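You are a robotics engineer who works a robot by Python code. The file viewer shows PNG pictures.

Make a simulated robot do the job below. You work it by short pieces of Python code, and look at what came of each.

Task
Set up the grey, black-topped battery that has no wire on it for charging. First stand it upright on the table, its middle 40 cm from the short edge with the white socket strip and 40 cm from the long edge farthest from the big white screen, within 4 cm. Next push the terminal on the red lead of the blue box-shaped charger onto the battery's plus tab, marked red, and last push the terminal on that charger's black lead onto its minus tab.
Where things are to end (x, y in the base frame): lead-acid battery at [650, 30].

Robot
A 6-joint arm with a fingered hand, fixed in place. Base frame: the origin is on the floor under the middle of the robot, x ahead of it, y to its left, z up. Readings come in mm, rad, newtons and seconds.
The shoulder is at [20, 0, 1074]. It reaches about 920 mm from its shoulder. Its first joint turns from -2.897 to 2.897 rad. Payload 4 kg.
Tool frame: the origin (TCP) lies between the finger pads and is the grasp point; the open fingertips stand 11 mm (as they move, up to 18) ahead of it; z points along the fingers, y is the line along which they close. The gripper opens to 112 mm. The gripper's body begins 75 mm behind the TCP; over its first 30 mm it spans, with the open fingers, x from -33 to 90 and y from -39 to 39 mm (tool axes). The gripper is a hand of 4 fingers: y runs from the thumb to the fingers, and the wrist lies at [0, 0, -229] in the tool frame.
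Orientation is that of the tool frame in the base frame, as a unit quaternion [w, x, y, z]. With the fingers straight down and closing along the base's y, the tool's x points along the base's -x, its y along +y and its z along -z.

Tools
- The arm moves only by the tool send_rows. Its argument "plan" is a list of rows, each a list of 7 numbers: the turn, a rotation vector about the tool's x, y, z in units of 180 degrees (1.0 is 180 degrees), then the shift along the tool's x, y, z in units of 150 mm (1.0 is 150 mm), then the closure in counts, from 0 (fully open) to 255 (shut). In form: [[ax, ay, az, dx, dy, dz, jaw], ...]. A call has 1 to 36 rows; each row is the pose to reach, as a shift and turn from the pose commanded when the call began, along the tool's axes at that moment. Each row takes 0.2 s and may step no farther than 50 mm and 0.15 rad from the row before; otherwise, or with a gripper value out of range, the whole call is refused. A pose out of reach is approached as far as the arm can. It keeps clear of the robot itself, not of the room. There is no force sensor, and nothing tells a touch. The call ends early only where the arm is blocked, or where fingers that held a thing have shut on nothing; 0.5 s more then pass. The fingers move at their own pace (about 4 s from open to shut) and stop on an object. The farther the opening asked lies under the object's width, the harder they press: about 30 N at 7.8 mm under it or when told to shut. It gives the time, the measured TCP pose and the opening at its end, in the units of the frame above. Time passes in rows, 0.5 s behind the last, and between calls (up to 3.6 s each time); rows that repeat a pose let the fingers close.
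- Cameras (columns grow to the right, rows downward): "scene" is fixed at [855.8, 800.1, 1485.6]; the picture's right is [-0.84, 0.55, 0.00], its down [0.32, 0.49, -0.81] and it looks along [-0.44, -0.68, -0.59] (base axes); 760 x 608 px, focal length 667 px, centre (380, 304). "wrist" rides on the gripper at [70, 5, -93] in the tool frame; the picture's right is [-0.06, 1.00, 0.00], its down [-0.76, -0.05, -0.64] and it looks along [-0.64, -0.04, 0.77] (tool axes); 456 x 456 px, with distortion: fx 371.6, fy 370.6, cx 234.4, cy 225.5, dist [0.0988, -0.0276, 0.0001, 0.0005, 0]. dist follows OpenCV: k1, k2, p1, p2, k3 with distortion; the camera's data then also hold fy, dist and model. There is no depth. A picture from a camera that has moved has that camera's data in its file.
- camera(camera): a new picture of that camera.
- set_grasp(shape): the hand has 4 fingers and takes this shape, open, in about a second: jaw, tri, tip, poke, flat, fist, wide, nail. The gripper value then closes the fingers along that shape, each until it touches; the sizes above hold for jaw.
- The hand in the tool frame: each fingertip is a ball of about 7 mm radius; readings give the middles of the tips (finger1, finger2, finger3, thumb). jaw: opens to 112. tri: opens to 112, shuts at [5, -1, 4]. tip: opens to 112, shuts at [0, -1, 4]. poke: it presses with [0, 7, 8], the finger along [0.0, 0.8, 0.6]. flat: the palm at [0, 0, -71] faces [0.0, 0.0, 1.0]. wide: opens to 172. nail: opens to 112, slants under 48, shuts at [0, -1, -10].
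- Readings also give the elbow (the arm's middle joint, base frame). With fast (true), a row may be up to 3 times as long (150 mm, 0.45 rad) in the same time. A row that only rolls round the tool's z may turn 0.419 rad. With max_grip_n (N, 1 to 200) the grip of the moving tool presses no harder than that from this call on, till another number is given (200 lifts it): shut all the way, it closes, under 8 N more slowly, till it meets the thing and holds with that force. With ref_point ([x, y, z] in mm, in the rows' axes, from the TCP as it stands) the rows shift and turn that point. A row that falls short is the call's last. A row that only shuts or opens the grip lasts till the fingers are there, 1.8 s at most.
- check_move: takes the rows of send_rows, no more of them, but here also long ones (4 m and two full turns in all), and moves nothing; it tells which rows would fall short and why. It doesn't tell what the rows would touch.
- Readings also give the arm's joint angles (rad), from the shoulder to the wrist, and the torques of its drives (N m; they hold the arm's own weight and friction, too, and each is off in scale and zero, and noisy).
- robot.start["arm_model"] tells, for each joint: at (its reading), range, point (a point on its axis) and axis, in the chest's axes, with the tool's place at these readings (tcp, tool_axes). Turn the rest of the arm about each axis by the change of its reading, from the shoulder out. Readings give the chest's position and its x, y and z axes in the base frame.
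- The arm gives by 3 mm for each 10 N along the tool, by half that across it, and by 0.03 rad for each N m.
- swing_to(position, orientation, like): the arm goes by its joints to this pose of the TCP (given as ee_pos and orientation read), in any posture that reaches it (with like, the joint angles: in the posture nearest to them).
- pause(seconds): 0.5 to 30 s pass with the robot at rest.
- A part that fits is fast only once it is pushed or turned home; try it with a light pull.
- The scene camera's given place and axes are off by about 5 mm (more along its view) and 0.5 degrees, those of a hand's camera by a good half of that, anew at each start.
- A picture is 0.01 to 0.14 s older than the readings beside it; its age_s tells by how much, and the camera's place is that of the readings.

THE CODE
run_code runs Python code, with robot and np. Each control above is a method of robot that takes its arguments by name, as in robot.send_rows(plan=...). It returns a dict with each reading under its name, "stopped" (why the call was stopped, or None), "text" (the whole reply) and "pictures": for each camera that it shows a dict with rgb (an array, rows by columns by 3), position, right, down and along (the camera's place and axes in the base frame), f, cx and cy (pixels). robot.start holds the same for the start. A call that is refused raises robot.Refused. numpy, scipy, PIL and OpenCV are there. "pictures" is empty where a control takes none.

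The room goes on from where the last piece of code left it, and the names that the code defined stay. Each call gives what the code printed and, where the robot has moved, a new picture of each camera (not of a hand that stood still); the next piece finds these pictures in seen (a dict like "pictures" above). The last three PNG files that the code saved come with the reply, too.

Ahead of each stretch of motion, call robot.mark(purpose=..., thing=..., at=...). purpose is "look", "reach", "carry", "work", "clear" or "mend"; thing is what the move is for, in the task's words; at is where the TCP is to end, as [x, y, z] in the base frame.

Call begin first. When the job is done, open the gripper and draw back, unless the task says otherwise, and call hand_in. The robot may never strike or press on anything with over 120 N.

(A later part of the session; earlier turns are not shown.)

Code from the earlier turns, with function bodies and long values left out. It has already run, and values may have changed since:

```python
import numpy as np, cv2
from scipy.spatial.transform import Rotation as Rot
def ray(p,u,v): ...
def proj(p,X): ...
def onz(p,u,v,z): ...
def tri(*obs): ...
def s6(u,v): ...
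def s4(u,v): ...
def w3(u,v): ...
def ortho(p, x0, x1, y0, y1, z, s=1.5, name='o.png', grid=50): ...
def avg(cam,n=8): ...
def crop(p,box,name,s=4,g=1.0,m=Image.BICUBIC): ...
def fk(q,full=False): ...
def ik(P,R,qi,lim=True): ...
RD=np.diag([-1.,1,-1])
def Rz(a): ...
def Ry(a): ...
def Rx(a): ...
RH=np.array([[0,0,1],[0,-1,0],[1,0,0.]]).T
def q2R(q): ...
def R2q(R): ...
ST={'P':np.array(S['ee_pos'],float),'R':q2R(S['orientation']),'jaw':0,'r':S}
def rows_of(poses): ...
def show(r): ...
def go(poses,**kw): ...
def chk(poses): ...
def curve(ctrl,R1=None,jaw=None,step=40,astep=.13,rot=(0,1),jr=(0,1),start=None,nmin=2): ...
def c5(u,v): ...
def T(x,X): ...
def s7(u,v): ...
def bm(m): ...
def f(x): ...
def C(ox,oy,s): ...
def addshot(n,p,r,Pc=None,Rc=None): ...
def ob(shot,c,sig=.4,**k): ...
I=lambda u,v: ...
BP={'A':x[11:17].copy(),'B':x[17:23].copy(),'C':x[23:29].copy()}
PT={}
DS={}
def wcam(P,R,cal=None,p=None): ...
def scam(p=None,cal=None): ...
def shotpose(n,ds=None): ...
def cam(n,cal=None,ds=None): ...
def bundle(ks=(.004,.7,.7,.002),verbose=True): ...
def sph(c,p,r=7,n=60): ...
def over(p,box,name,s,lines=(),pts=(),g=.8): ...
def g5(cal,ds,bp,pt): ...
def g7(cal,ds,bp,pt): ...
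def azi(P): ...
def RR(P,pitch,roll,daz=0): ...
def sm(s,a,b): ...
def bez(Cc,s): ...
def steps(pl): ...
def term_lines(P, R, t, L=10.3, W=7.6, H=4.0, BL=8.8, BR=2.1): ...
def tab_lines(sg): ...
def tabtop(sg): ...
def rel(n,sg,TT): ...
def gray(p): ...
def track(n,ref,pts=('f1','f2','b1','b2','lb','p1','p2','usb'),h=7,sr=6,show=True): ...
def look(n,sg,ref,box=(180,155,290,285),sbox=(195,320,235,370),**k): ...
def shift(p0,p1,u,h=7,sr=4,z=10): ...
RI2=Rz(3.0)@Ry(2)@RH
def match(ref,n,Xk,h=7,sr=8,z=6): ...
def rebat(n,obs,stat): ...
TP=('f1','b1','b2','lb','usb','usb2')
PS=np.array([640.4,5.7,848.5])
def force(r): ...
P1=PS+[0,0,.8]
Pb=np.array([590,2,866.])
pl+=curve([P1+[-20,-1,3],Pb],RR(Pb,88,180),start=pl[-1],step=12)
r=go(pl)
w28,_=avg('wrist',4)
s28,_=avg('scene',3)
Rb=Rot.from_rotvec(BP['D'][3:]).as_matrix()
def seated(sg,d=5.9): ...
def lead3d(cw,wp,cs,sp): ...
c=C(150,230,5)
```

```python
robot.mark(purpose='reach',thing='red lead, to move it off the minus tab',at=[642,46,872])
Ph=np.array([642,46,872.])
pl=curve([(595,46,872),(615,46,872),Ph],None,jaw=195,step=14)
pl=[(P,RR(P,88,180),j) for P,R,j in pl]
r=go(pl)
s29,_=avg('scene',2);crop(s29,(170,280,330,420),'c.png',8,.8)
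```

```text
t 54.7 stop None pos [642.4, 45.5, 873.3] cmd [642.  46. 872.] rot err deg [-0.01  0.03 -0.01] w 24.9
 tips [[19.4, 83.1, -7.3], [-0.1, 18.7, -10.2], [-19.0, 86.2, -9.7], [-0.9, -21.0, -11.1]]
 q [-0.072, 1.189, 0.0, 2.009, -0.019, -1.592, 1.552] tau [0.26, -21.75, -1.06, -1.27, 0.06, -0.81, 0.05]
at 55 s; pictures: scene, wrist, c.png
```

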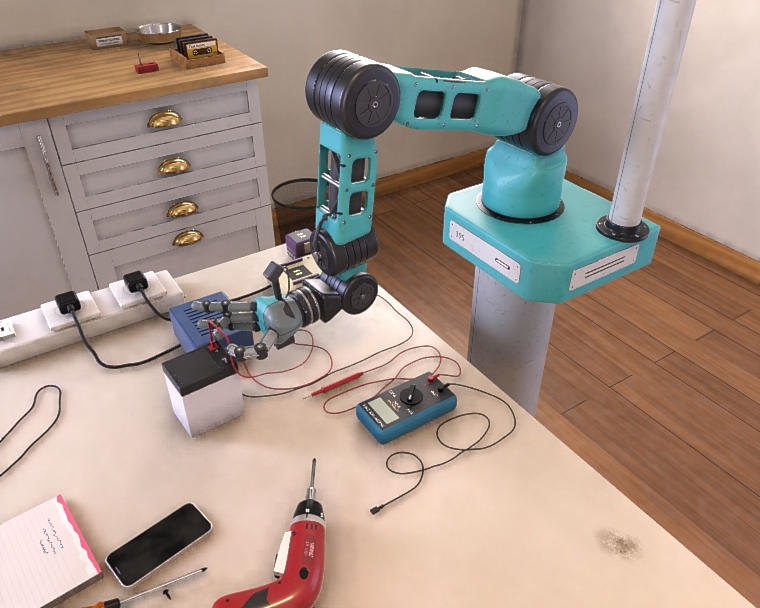

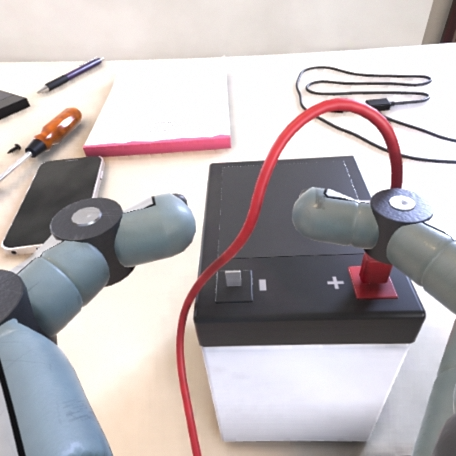

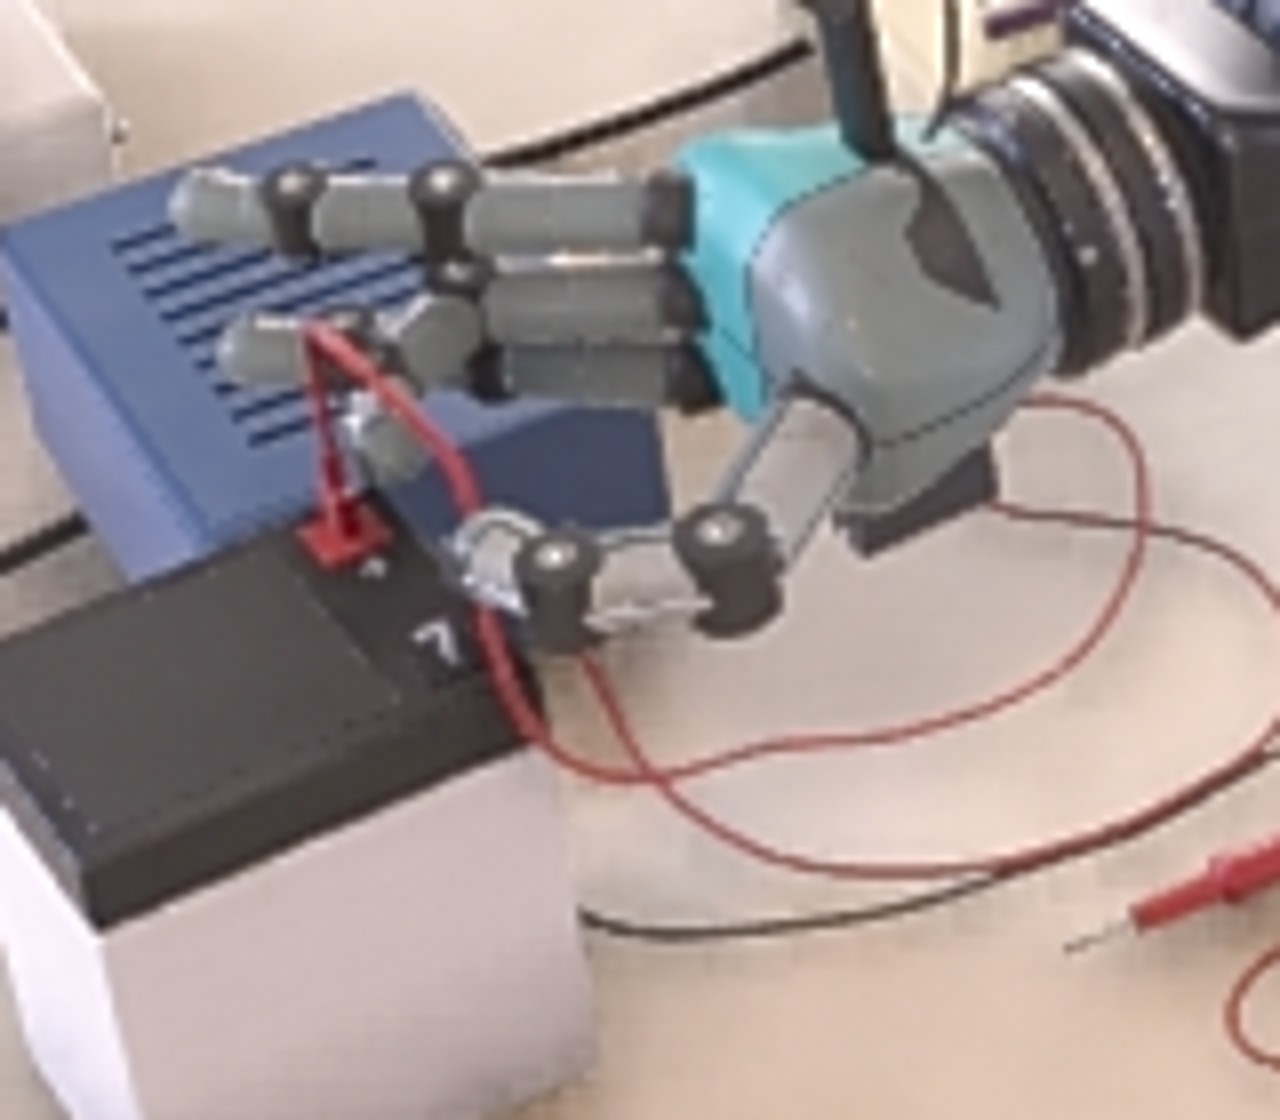

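```python
w29,_=avg('wrist',4);addshot('w29',w29,r,ST['P'],ST['R'])
L28=[(222,90),(200,40),(183,25),(165,21),(145,28),(130,45),(117,90),(111,135),(98,170),(91,197),(90,240),(102,310),(115,355),(135,395),(149,452)]
lead3d(cam('w29'),[(340,104),(300,122),(275,152),(258,200),(244,238),(220,262),(198,285),(181,330),(185,400)],cam('w28'),L28)
lead3d(cam('w29'),[(275,152),(258,200),(244,238),(220,262),(198,285),(181,330),(185,400)],scam(s28),[C(150,230,5)(*p) for p in [(298,457),(330,480),(372,520),(396,565),(402,630),(422,690),(455,728),(500,738)]])
P,R=shotpose('w29');print(np.array(r['fingertips'])@R.T+P)
crop(w29,(180,140,440,456),'a.png',4,.55)
```

```text
w29 [641.01  48.14 871.75] [642.4, 45.5, 873.3] [642.  46. 872.]
(340, 104) [array([663.,  19., 889.]), array([660.,  19., 890.]), array([658.,  20., 891.]), array([655.,  20., 893.]), array([645.,  22., 897.]), array([643.,  23., 898.]), array([641.,  23., 898.]), array([640.,  23., 899.]), array([638.,  24., 900.]), array([638.,  24., 900.]), array([637.,  24., 900.]), array([637.,  24., 900.]), array([636.,  24., 900.]), array([636.,  24., 900.]), array([635.,  25., 901.]), array([634.,  25., 901.]), array([634.,  25., 901.]), array([633.,  25., 901.])]
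(300, 122) [array([793.,  18., 818.]), array([637.,  32., 897.]), array([637.,  32., 897.]), array([636.,  32., 897.]), array([636.,  32., 897.]), array([635.,  33., 897.])]
(275, 152) [array([634.,  37., 891.])]
(258, 200) [array([627.,  41., 883.])]
(244, 238) [array([624.,  45., 873.])]
(220, 262) [array([627.,  52., 861.])]
(198, 285) [array([630.,  61., 847.])]
(181, 330) [array([626.,  68., 827.])]
(185, 400) [array([611.,  67., 811.])]
(275, 152) [array([632.,  37., 892.]), array([632.,  38., 892.])]
(258, 200) [array([627.,  41., 882.]), array([627.,  42., 882.]), array([627.,  42., 881.]), array([627.,  42., 881.])]
(244, 238) [array([625.,  45., 872.]), array([625.,  45., 871.]), array([625.,  46., 871.]), array([625.,  46., 871.]), array([625.,  46., 870.])]
(220, 262) [array([627.,  52., 861.]), array([627.,  52., 860.]), array([628.,  53., 860.]), array([628.,  53., 859.]), array([628.,  53., 859.]), array([628.,  53., 859.]), array([628.,  53., 858.]), array([629.,  53., 858.]), array([629.,  54., 857.]), array([629.,  54., 857.])]
(198, 285) [array([629.,  60., 848.]), array([629.,  61., 847.]), array([630.,  61., 847.]), array([630.,  61., 846.]), array([630.,  61., 846.]), array([630.,  62., 845.])]
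(181, 330) [array([625.,  68., 829.]), array([625.,  68., 829.]), array([625.,  68., 829.]), array([625.,  68., 828.]), array([625.,  69., 828.]), array([625.,  69., 828.]), array([625.,  69., 827.])]
(185, 400) [array([611.,  67., 811.]), array([611.,  67., 811.]), array([610.,  67., 811.]), array([610.,  67., 811.])]
[[641.18 -36.8  892.06]
 [632.97  27.16 872.63]
 [637.65 -40.19 853.77]
 [629.2   66.69 871.83]]
at 55 s; pictures: a.png
```

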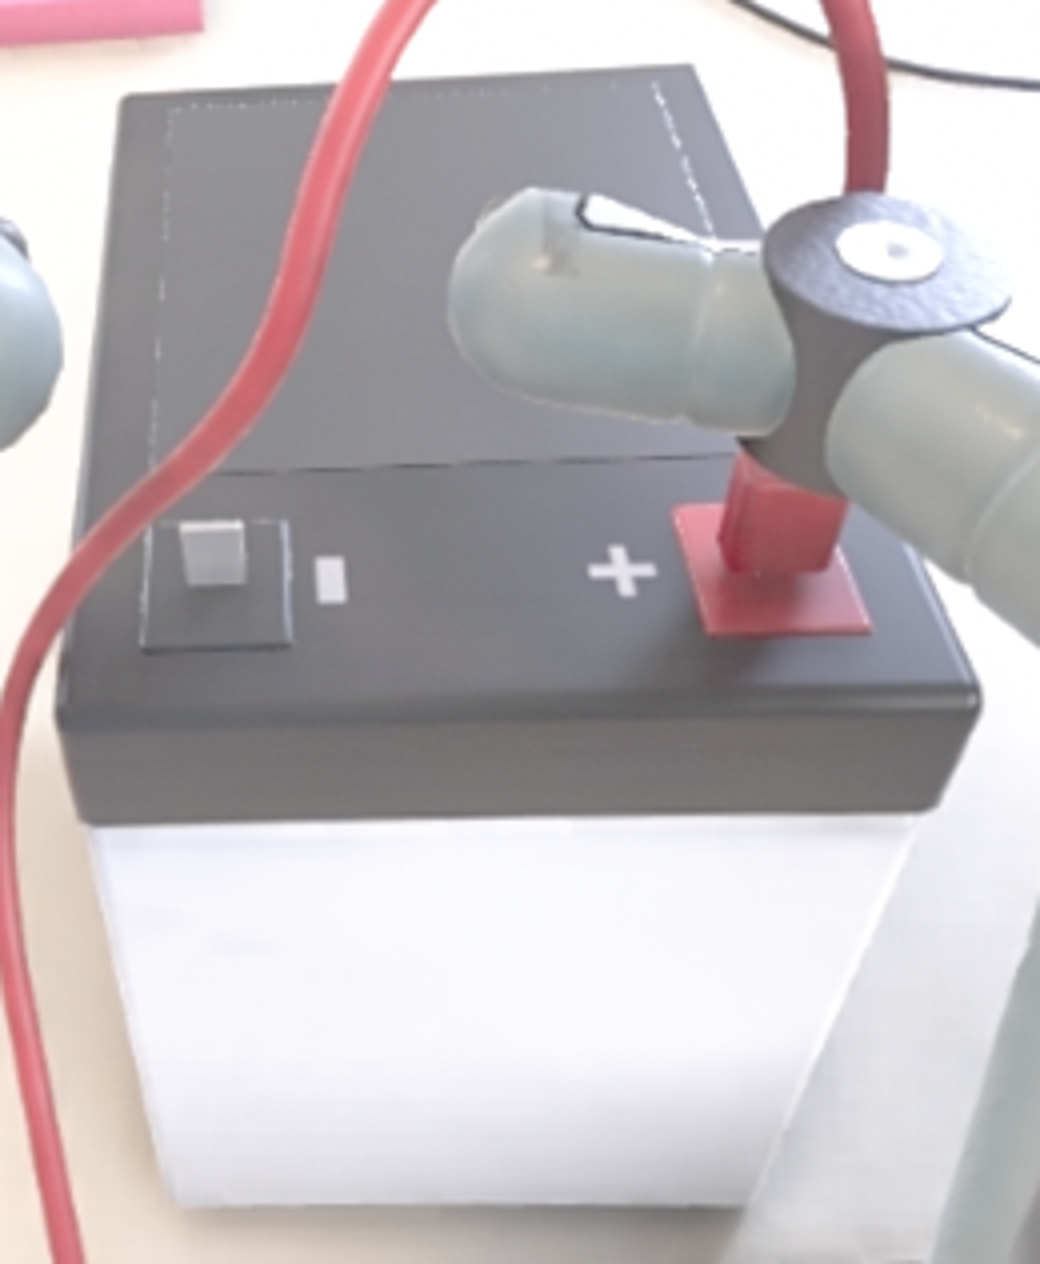

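```python
robot.mark(purpose='work',thing='red lead, to move it off the minus tab',at=[606,-22,872])
pl=[(ST['P'],ST['R'],254)]
p2=curve([(612,44,872),(596,15,872),(606,-22,872)],None,start=pl[-1],step=12)
pl+=[(P,RR(P,88,180),j) for P,R,j in p2]
r=go(pl,max_grip_n=5)
w30,_=avg('wrist',2);addshot('w30',w30,r,ST['P'],ST['R'])
s30,_=avg('scene',2);crop(s30,(150,230,420,450),'c.png',5,.8)
```

```text
t 58.4 stop None pos [606.9, -23.4, 873.6] cmd [606. -22. 872.] rot err deg [-0.11  0.27  0.21] w 0.0
 tips [[19.0, 70.1, 1.0], [0.0, 4.1, -7.1], [-19.3, 69.1, 1.3], [-0.1, -5.9, -9.6]]
 q [0.038, 1.185, 0.0, 2.133, 0.014, -1.707, 1.583] tau [-0.02, -21.24, -0.63, -0.69, -0.02, -0.85, 0.0]
w30 [605.53 -21.15 873.24] [606.9, -23.4, 873.6] [606. -22. 872.]
at 59 s; pictures: scene, wrist, c.png
```

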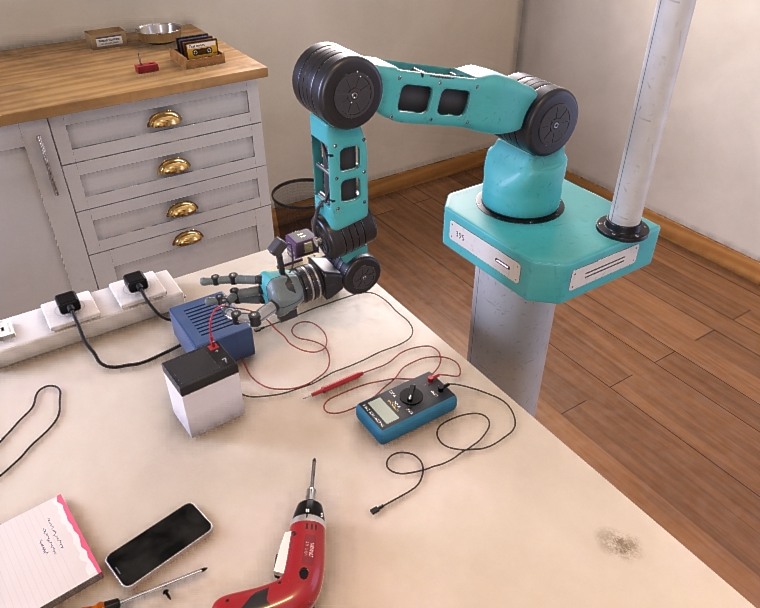

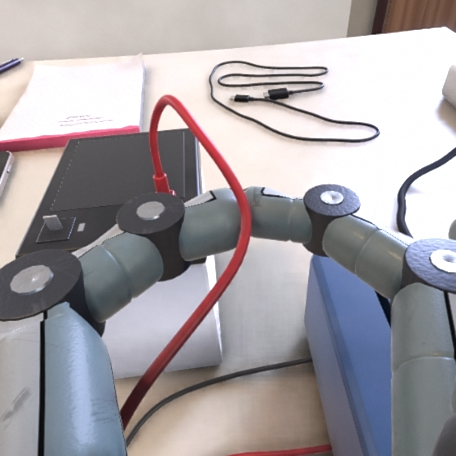

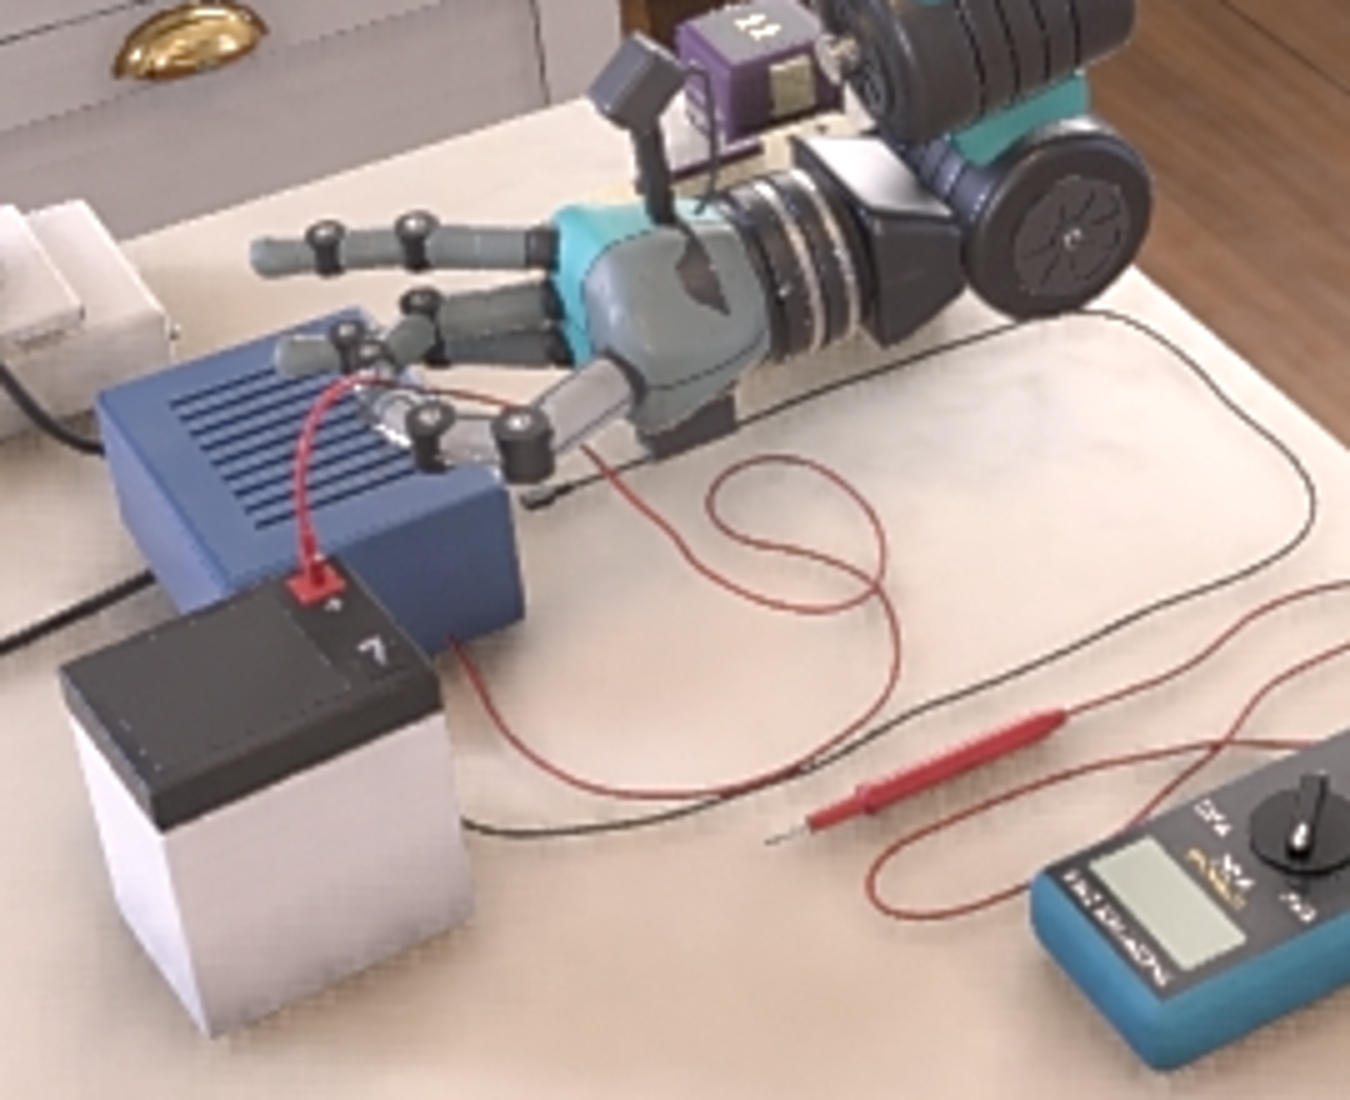

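```python
robot.mark(purpose='clear',thing='red lead',at=[604,-18,910])
pl=[(ST['P'],ST['R'],185)]
p2=curve([(608,-17,890),(604,-18,910)],None,start=pl[-1],step=12)
pl+=[(P,RR(P,88,180),j) for P,R,j in p2]
r=go(pl)
w31,_=avg('wrist',2);addshot('w31',w31,r,ST['P'],ST['R'])
s31,_=avg('scene',2);crop(s31,(150,230,420,450),'c.png',5,.8)
```

```text
t 60.9 stop None pos [604.8, -18.6, 910.9] cmd [604. -18. 910.] rot err deg [-0.11  0.35 -0.17] w 30.9
 tips [[19.1, 84.7, -10.6], [0.0, 22.2, -10.5], [-19.6, 84.1, -8.3], [-0.5, -24.3, -11.2]]
 q [0.033, 1.082, 0.0, 2.197, -0.03, -1.667, 1.541] tau [0.18, -20.57, -1.2, -1.42, 0.1, -1.06, 0.08]
w31 [602.83 -17.07 910.43] [604.8, -18.6, 910.9] [604. -18. 910.]
at 61 s; pictures: scene, wrist, c.png
```

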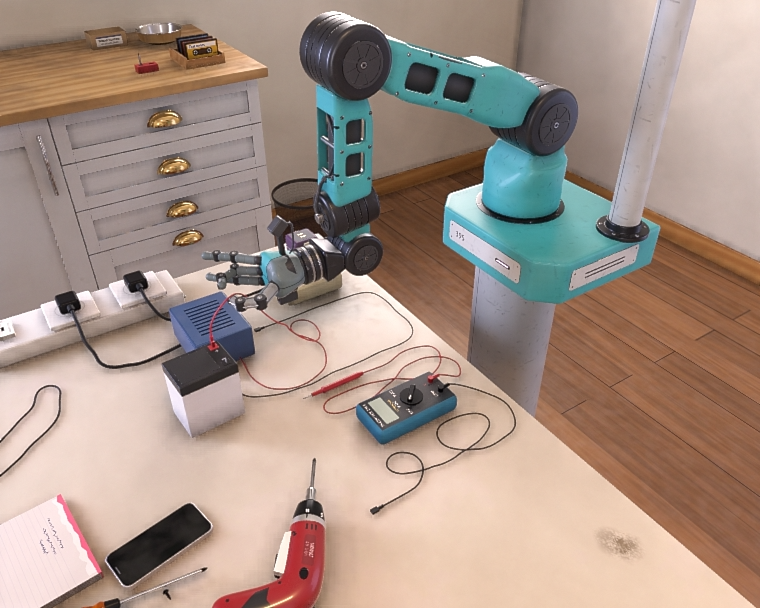

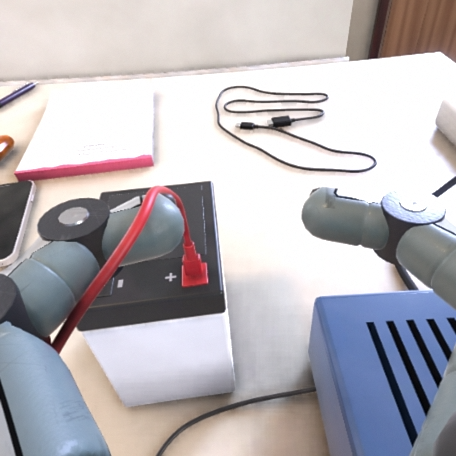

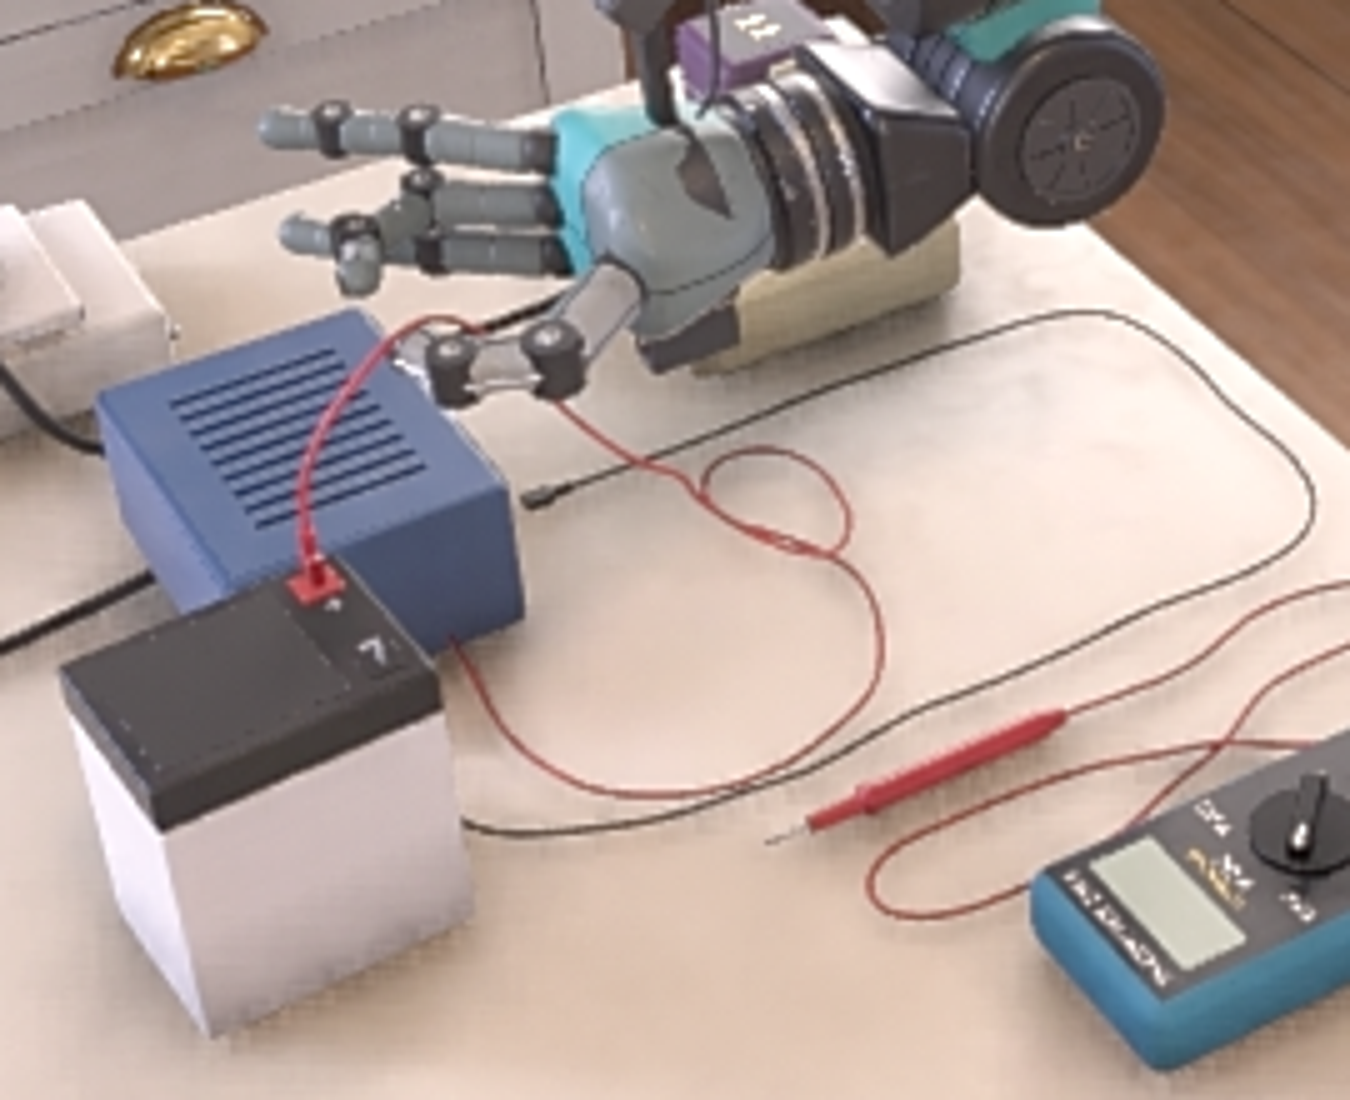

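```python
robot.mark(purpose='clear',thing='red lead',at=[565,-42,912])
N=12;P0=ST['P'].copy();pl=[]
for i in range(1,N+1):
    s=i/N;P=bez([P0,(595,-28,900),(565,-42,912)],sm(s,0,1))
    pl.append((P,RR(P,88-58*sm(s,0,1),180-8*sm(s,.6,1)),185-65*min(1,s/.5)))
print(steps(pl));r=go(pl)
w32,_=avg('wrist',2);addshot('w32',w32,r,ST['P'],ST['R'])
s32,_=avg('scene',2);crop(s32,(150,230,420,450),'c.png',5,.8)
```

```text
(np.float64(5.502589429059072), 0.10907817704199493)
t 63.8 stop None pos [564.6, -42.1, 913.0] cmd [565. -42. 912.] rot err deg [ 0.18 -0.09 -0.14] w 59.2
 tips [[19.3, 86.3, -10.5], [0.1, 36.7, -2.9], [-19.6, 81.3, -6.0], [-0.2, -37.3, -4.3]]
 q [0.079, 0.641, 0.0, 2.033, 0.0, -0.058, 1.435] tau [0.1, -18.21, -1.06, -4.09, 0.09, -0.59, 0.05]
w32 [564.12 -40.16 912.79] [564.6, -42.1, 913.0] [565. -42. 912.]
at 64 s; pictures: scene, wrist, c.png
```

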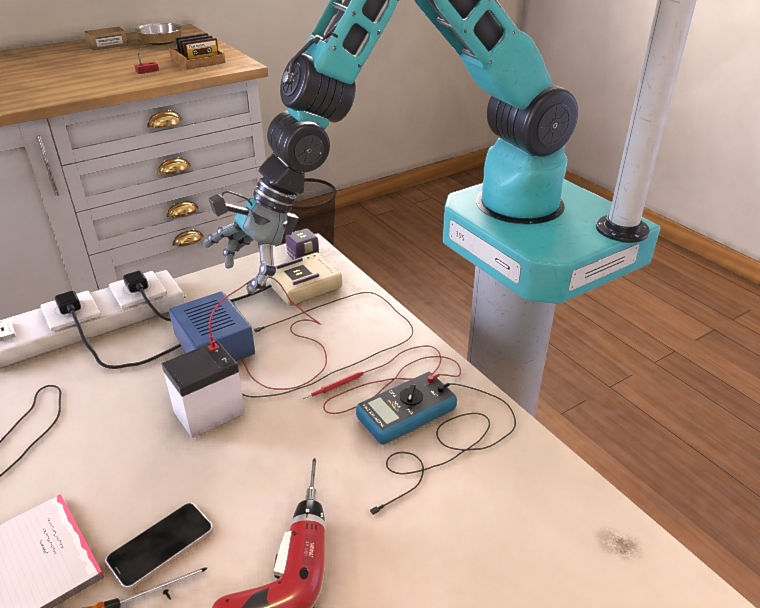

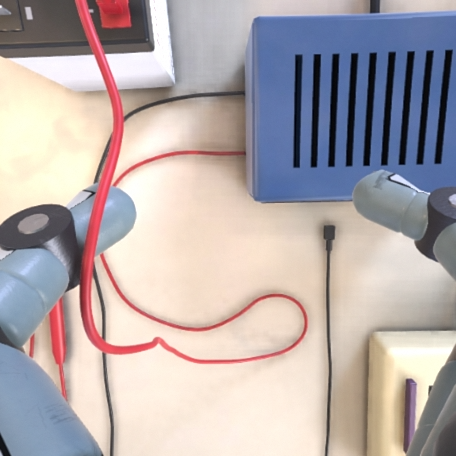

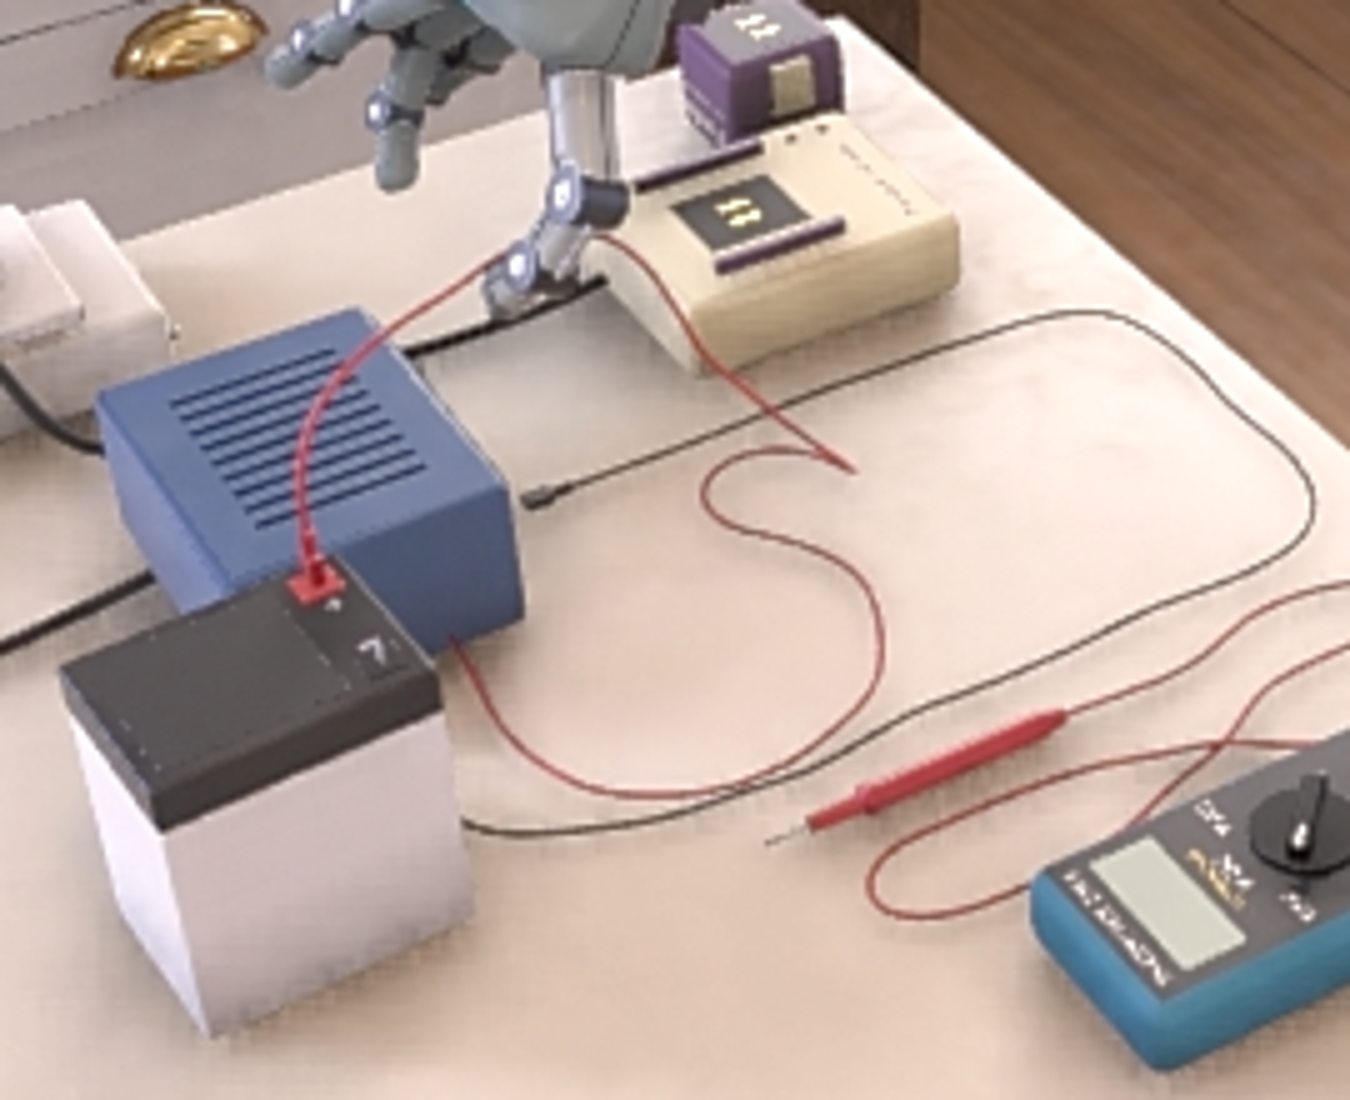

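```python
robot.mark(purpose='clear',thing='red lead',at=[555,-68,900])
N=9;P0=ST['P'].copy();pl=[]
for i in range(1,N+1):
    s=i/N;P=bez([P0,(555,-68,900)],s)
    pl.append((P,RR(P,30-30*sm(s,0,1),172),120-115*s))
print(steps(pl));r=go(pl)
w33,_=avg('wrist',2);addshot('w33',w33,r,ST['P'],ST['R'])
s33,_=avg('scene',2);crop(s33,(150,230,420,450),'c.png',5,.8)
```

```text
(np.float64(3.370166864022965), 0.07561510611362729)
t 66.1 stop None pos [553.4, -68.8, 900.1] cmd [555. -68. 900.] rot err deg [ 0.23  0.   -0.22] w 102.9
 tips [[19.3, 86.3, -10.5], [-0.4, 60.7, 4.8], [-19.1, 83.7, -7.8], [-0.7, -60.3, 3.6]]
 q [0.129, 0.789, 0.0, 1.585, -0.005, 0.768, 1.435] tau [-0.38, -22.47, -0.85, -4.1, 0.03, -0.17, 0.14]
w33 [554.05 -65.96 900.64] [553.4, -68.8, 900.1] [555. -68. 900.]
at 66 s; pictures: scene, wrist, c.png
```

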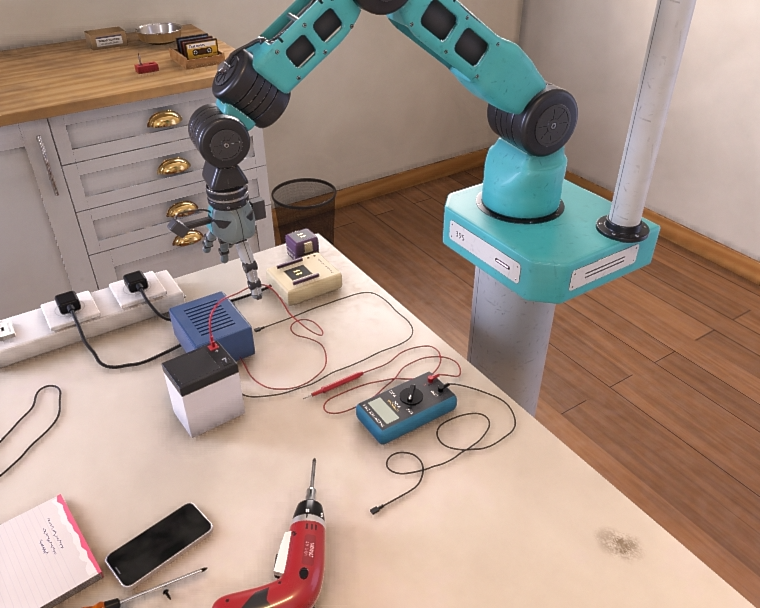

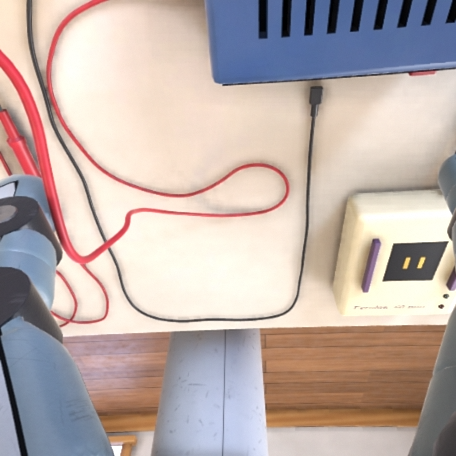

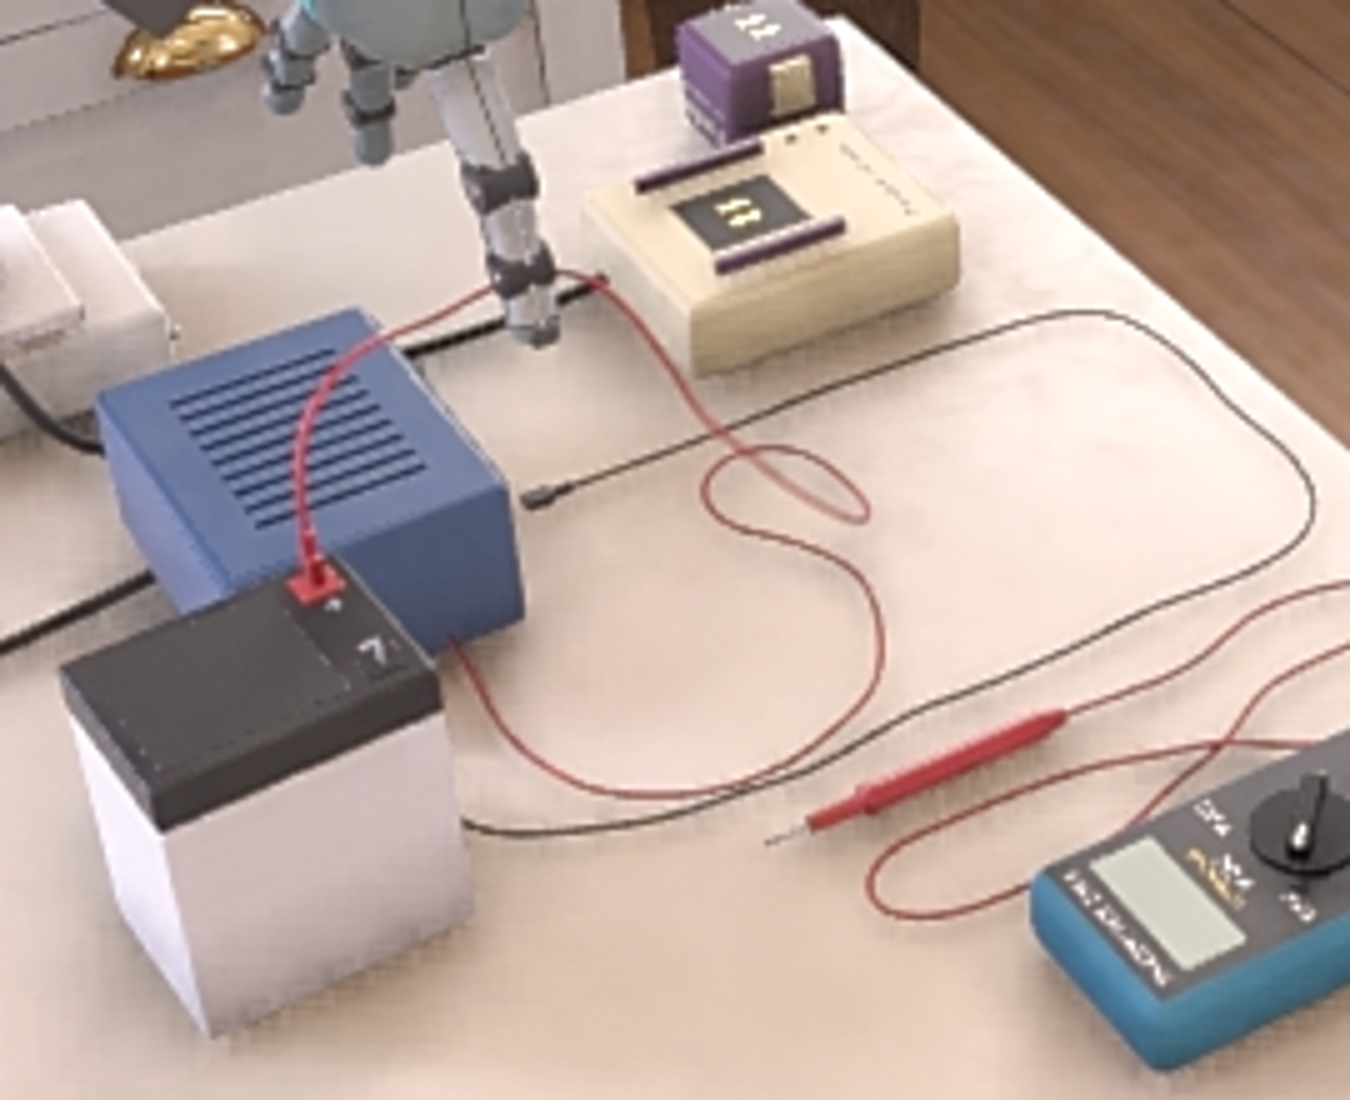

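```python
robot.mark(purpose='clear',thing='red lead',at=[555,-52,945])
N=6;P0=ST['P'].copy();pl=[]
for i in range(1,N+1):
    s=i/N;P=bez([P0,(555,-48,912),(555,-52,945)],s)
    pl.append((P,RR(P,0,172-17*sm(s,.3,1)),5))
print(steps(pl));r=go(pl)
w34,_=avg('wrist',2);addshot('w34',w34,r,ST['P'],ST['R'])
s34,_=avg('scene',2);crop(s34,(150,230,420,450),'c.png',5,.8);crop(w34,(0,0,456,456),'a.png',3,1)
```

```text
(np.float64(10.437978199291665), 0.09202268713147908)
t 67.8 stop None pos [553.8, -52.8, 946.1] cmd [555. -52. 945.] rot err deg [ 0.25 -0.07 -0.14] w 111.3
 tips [[19.3, 86.3, -10.5], [0.3, 62.0, 5.3], [-19.1, 83.7, -7.8], [-0.1, -62.8, 3.0]]
 q [0.099, 0.716, 0.0, 1.564, -0.003, 0.859, 1.136] tau [0.1, -20.83, -0.85, -4.98, -0.03, -0.13, -0.04]
w34 [553.48 -50.31 944.91] [553.8, -52.8, 946.1] [555. -52. 945.]
at 68 s; pictures: scene, wrist, c.png, a.png
```

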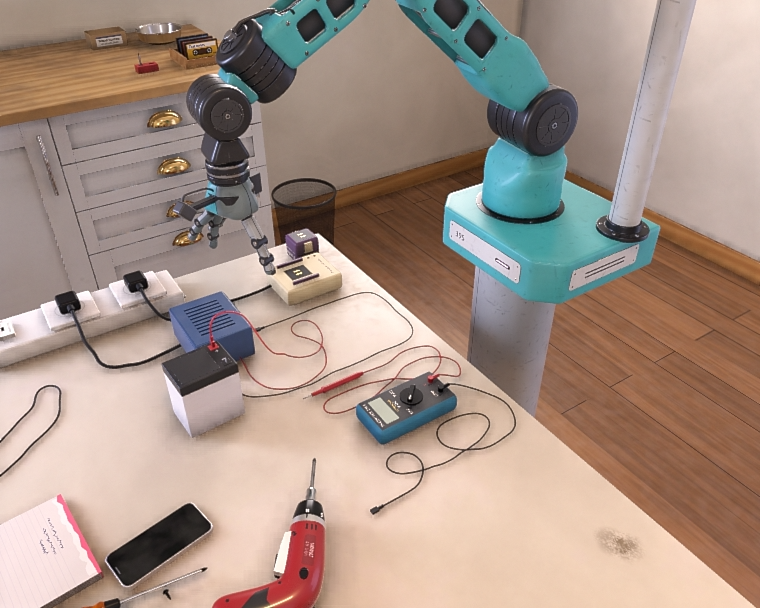

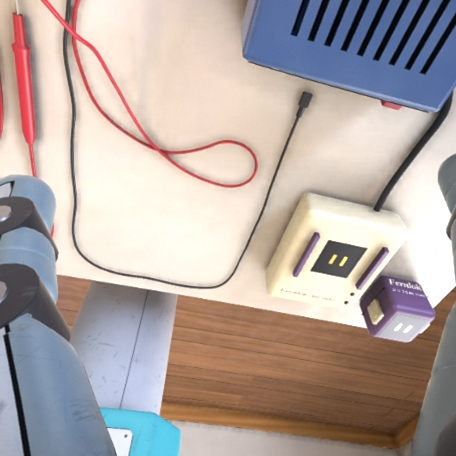

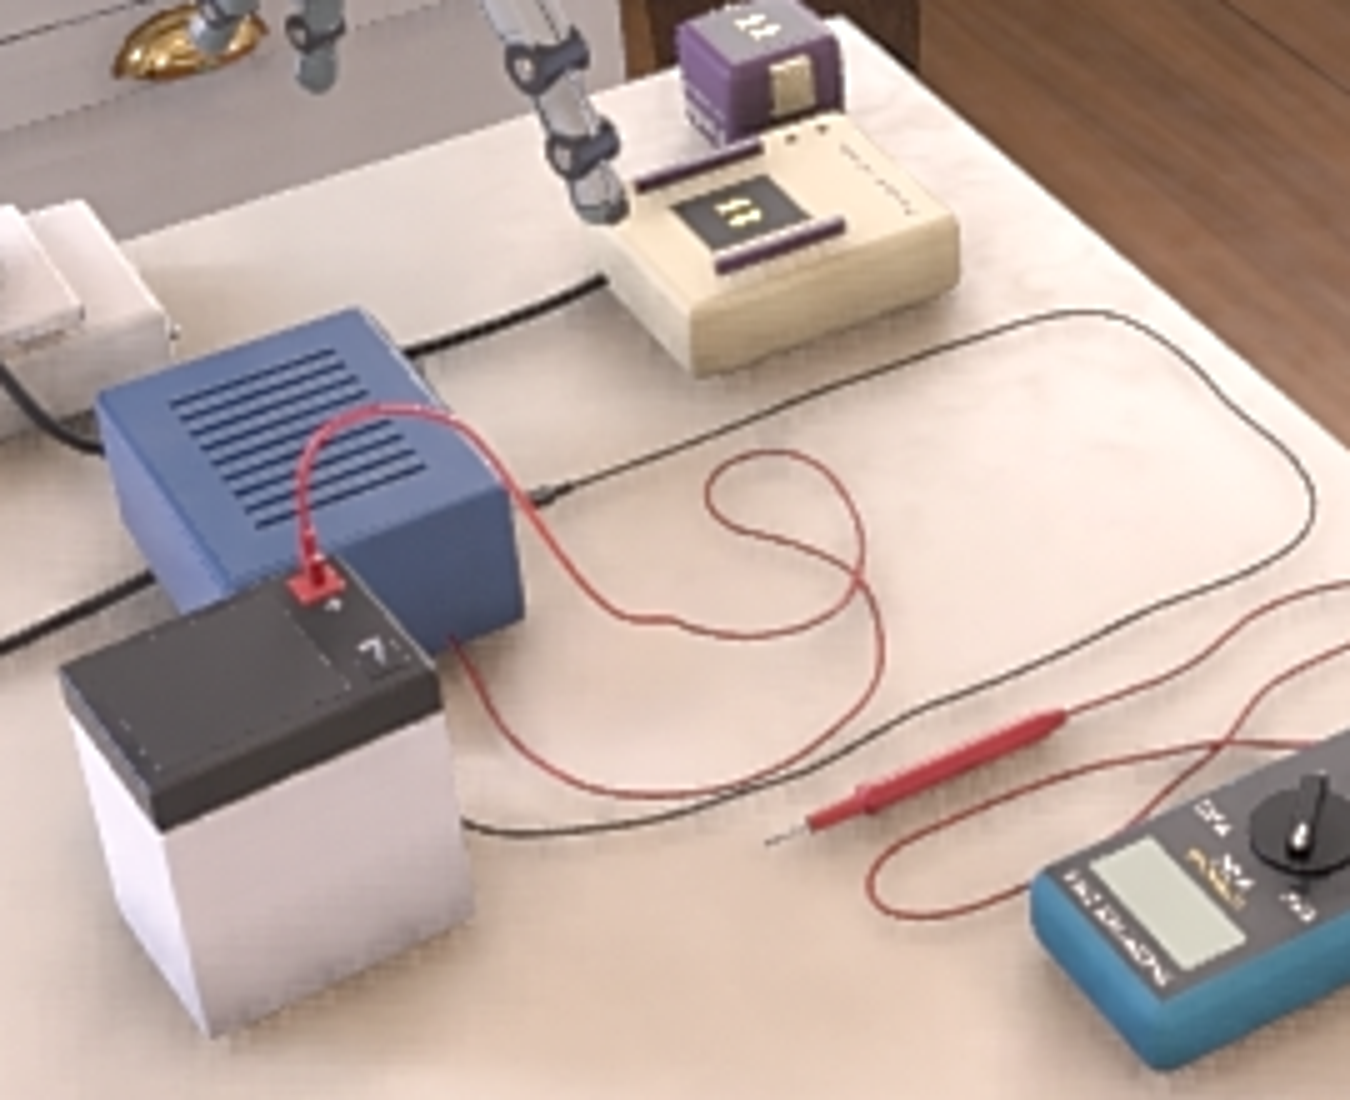

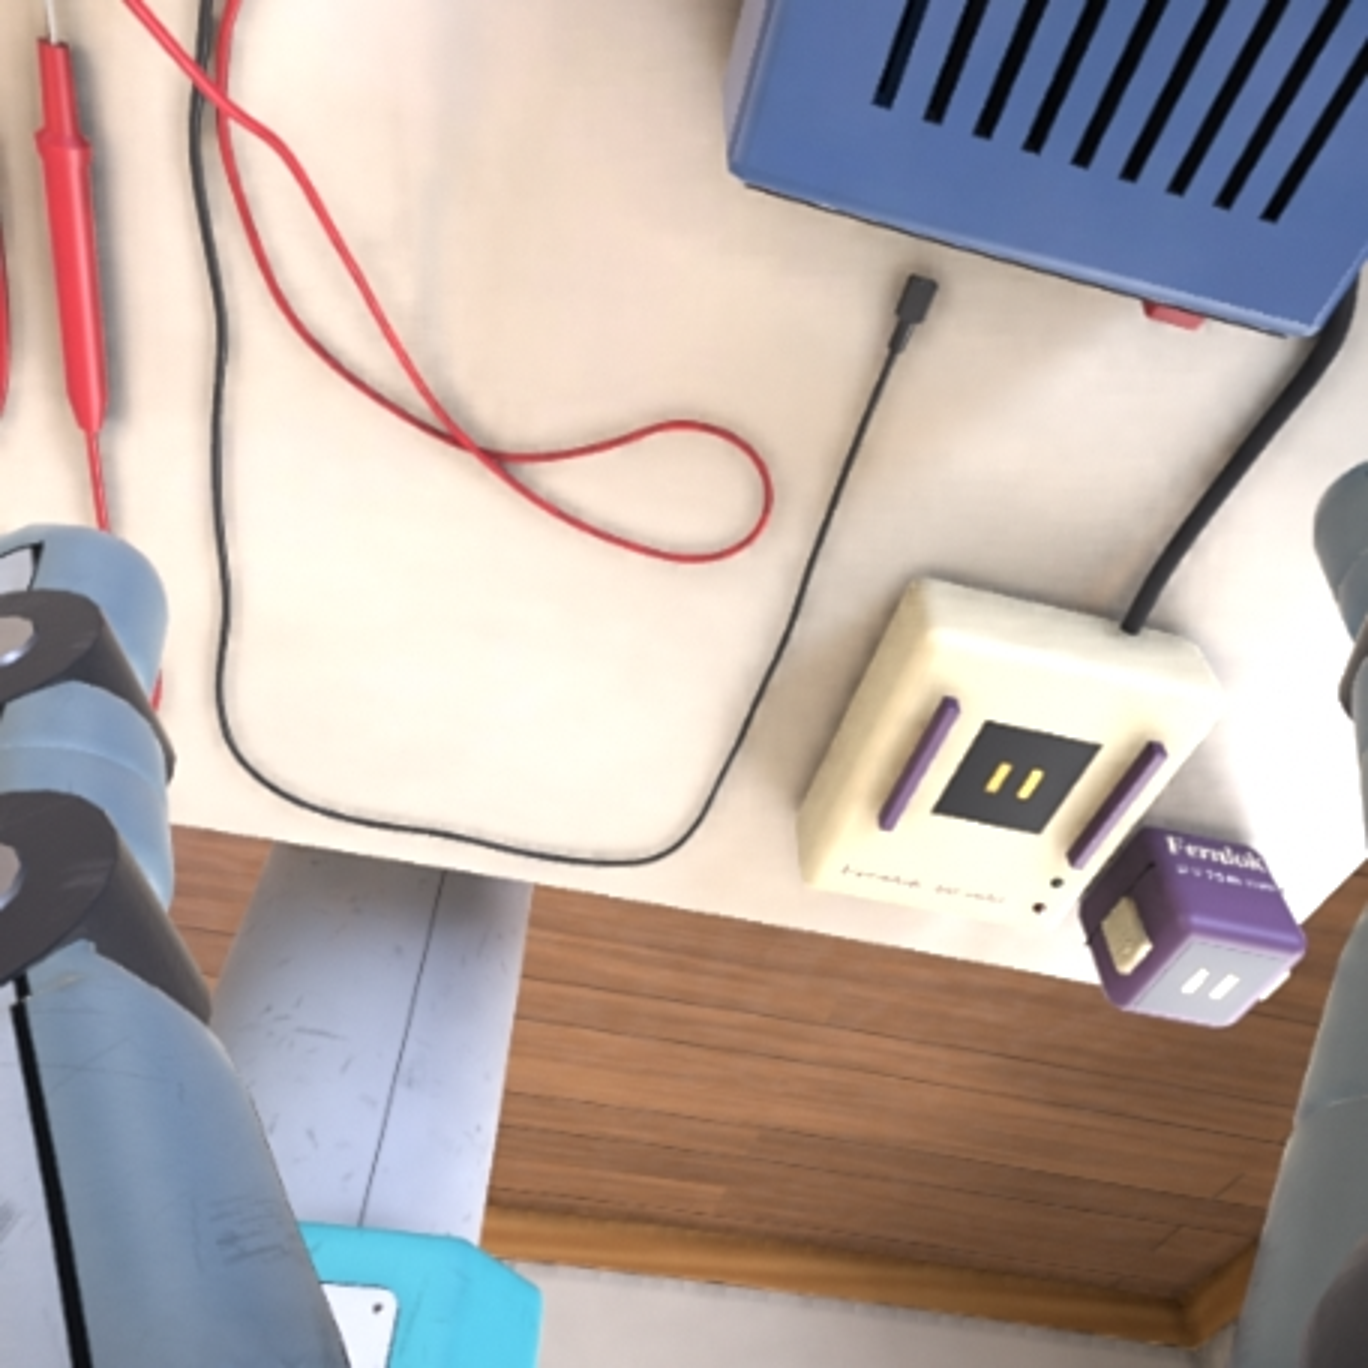

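```python
c=C(150,230,5)
SL=[c(*p) for p in [(305,520),(303,465),(325,425),(380,408),(450,420),(490,455),(530,510),(580,580),(625,618),(680,622),(745,636),(810,625),(858,580),(860,520),(825,465),(770,452)]]
lead3d(cam('w34'),[w3(*u) for u in [(132,3),(215,95),(275,140),(350,270),(430,400),(540,500),(690,558)]],scam(s34),SL)
print(onz(cam('w34'),*w3(917,298),743),onz(cam('w33'),316,95.5,743),PT['kfl'],PT['kfr'])
print('charger top corner',tri((cam('w34'),*w3(735,168)),(cam('w32'),256,199),(scam(s34),*c(505,478))))
RK=Rz(.3)@Rx(.5)@Ry(-2)@RD
PK=np.array([517.3,-116.4,775.])
N=26;P0=ST['P'].copy();R0=ST['R'];pl=[];rv=Rot.from_matrix(R0.T@RK).as_rotvec();print(np.rad2deg(rv))
for i in range(1,N+1):
    s=i/N;P=bez([P0,(515,-110,945),(495,-120,900),(505,-117,830),PK-[3,0,0]],sm(s,0,1))
    pl.append((P,R0@Rot.from_rotvec(rv*min(1,s/.8)).as_matrix(),5+(216-5)*min(1,s/.75)))
print(steps(pl))
for P,R,_ in pl[1::2]: print(P,P+R@[-19,85,-9],P+R@[19,85,-9])
```

```text
(43.5, 0.5) [array([552.,  46., 815.])]
(71.16666666666667, 31.166666666666668) [array([537.,  38., 801.])]
(91.16666666666667, 46.166666666666664) [array([529.,  30., 792.])]
(116.16666666666667, 89.5) [array([497.,  20., 766.])]
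(142.83333333333334, 132.83333333333334) [array([461.,   0., 750.])]
(179.5, 166.16666666666666) [array([434., -33., 743.]), array([465., -33., 793.])]
(229.5, 185.5) [array([419., -83., 732.]), array([421., -83., 735.]), array([424., -82., 739.])]
[ 519.5  -117.35  743.  ] [ 519.67 -117.56  743.  ] [ 524.66 -121.14  743.63] [ 524.76 -113.63  743.63]
charger top corner (array([552.35, -56.26, 804.12]), [0.6, 0.2, 0.4])
[  -2.93    0.23 -160.9 ]
(np.float64(10.941306226914042), 0.13503632637985738)
[548.66 -61.01 944.55] [ 581.6  -141.59  953.98] [ 612.79 -119.89  953.97]
[540.27 -72.42 942.39] [ 593.48 -141.25  952.24] [ 617.75 -112.01  952.17]
[531.03 -84.28 937.32] [ 600.66 -136.39  947.56] [ 616.25 -101.73  947.38]
[522.16 -95.06 928.42] [ 603.14 -126.66  939.01] [608.92 -89.11 938.69]
[ 514.68 -103.77  915.37] [ 601.12 -112.58  926.21] [596.67 -74.85 925.72]
[ 509.27 -110.04  898.42] [594.9  -95.42 909.43] [580.55 -60.24 908.76]
[ 506.23 -113.98  878.48] [584.83 -77.01 889.53] [561.62 -46.93 888.67]
[ 505.42 -116.04  856.88] [571.28 -59.4  867.87] [540.89 -36.61 866.84]
[ 506.34 -116.83  835.22] [554.68 -44.62 846.02] [519.31 -30.77 844.85]
[ 508.33 -116.91  815.04] [535.62 -34.38 825.57] [497.84 -30.47 824.28]
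[ 510.66 -116.72  797.69] [528.89 -31.71 808.09] [490.92 -31.9  806.76]
[ 512.78 -116.52  784.13] [531.01 -31.51 794.53] [493.03 -31.7  793.2 ]
[ 514.3 -116.4  775. ] [532.53 -31.39 785.4 ] [494.55 -31.58 784.07]
at 68 s; pictures: none, as the robot has not moved
```

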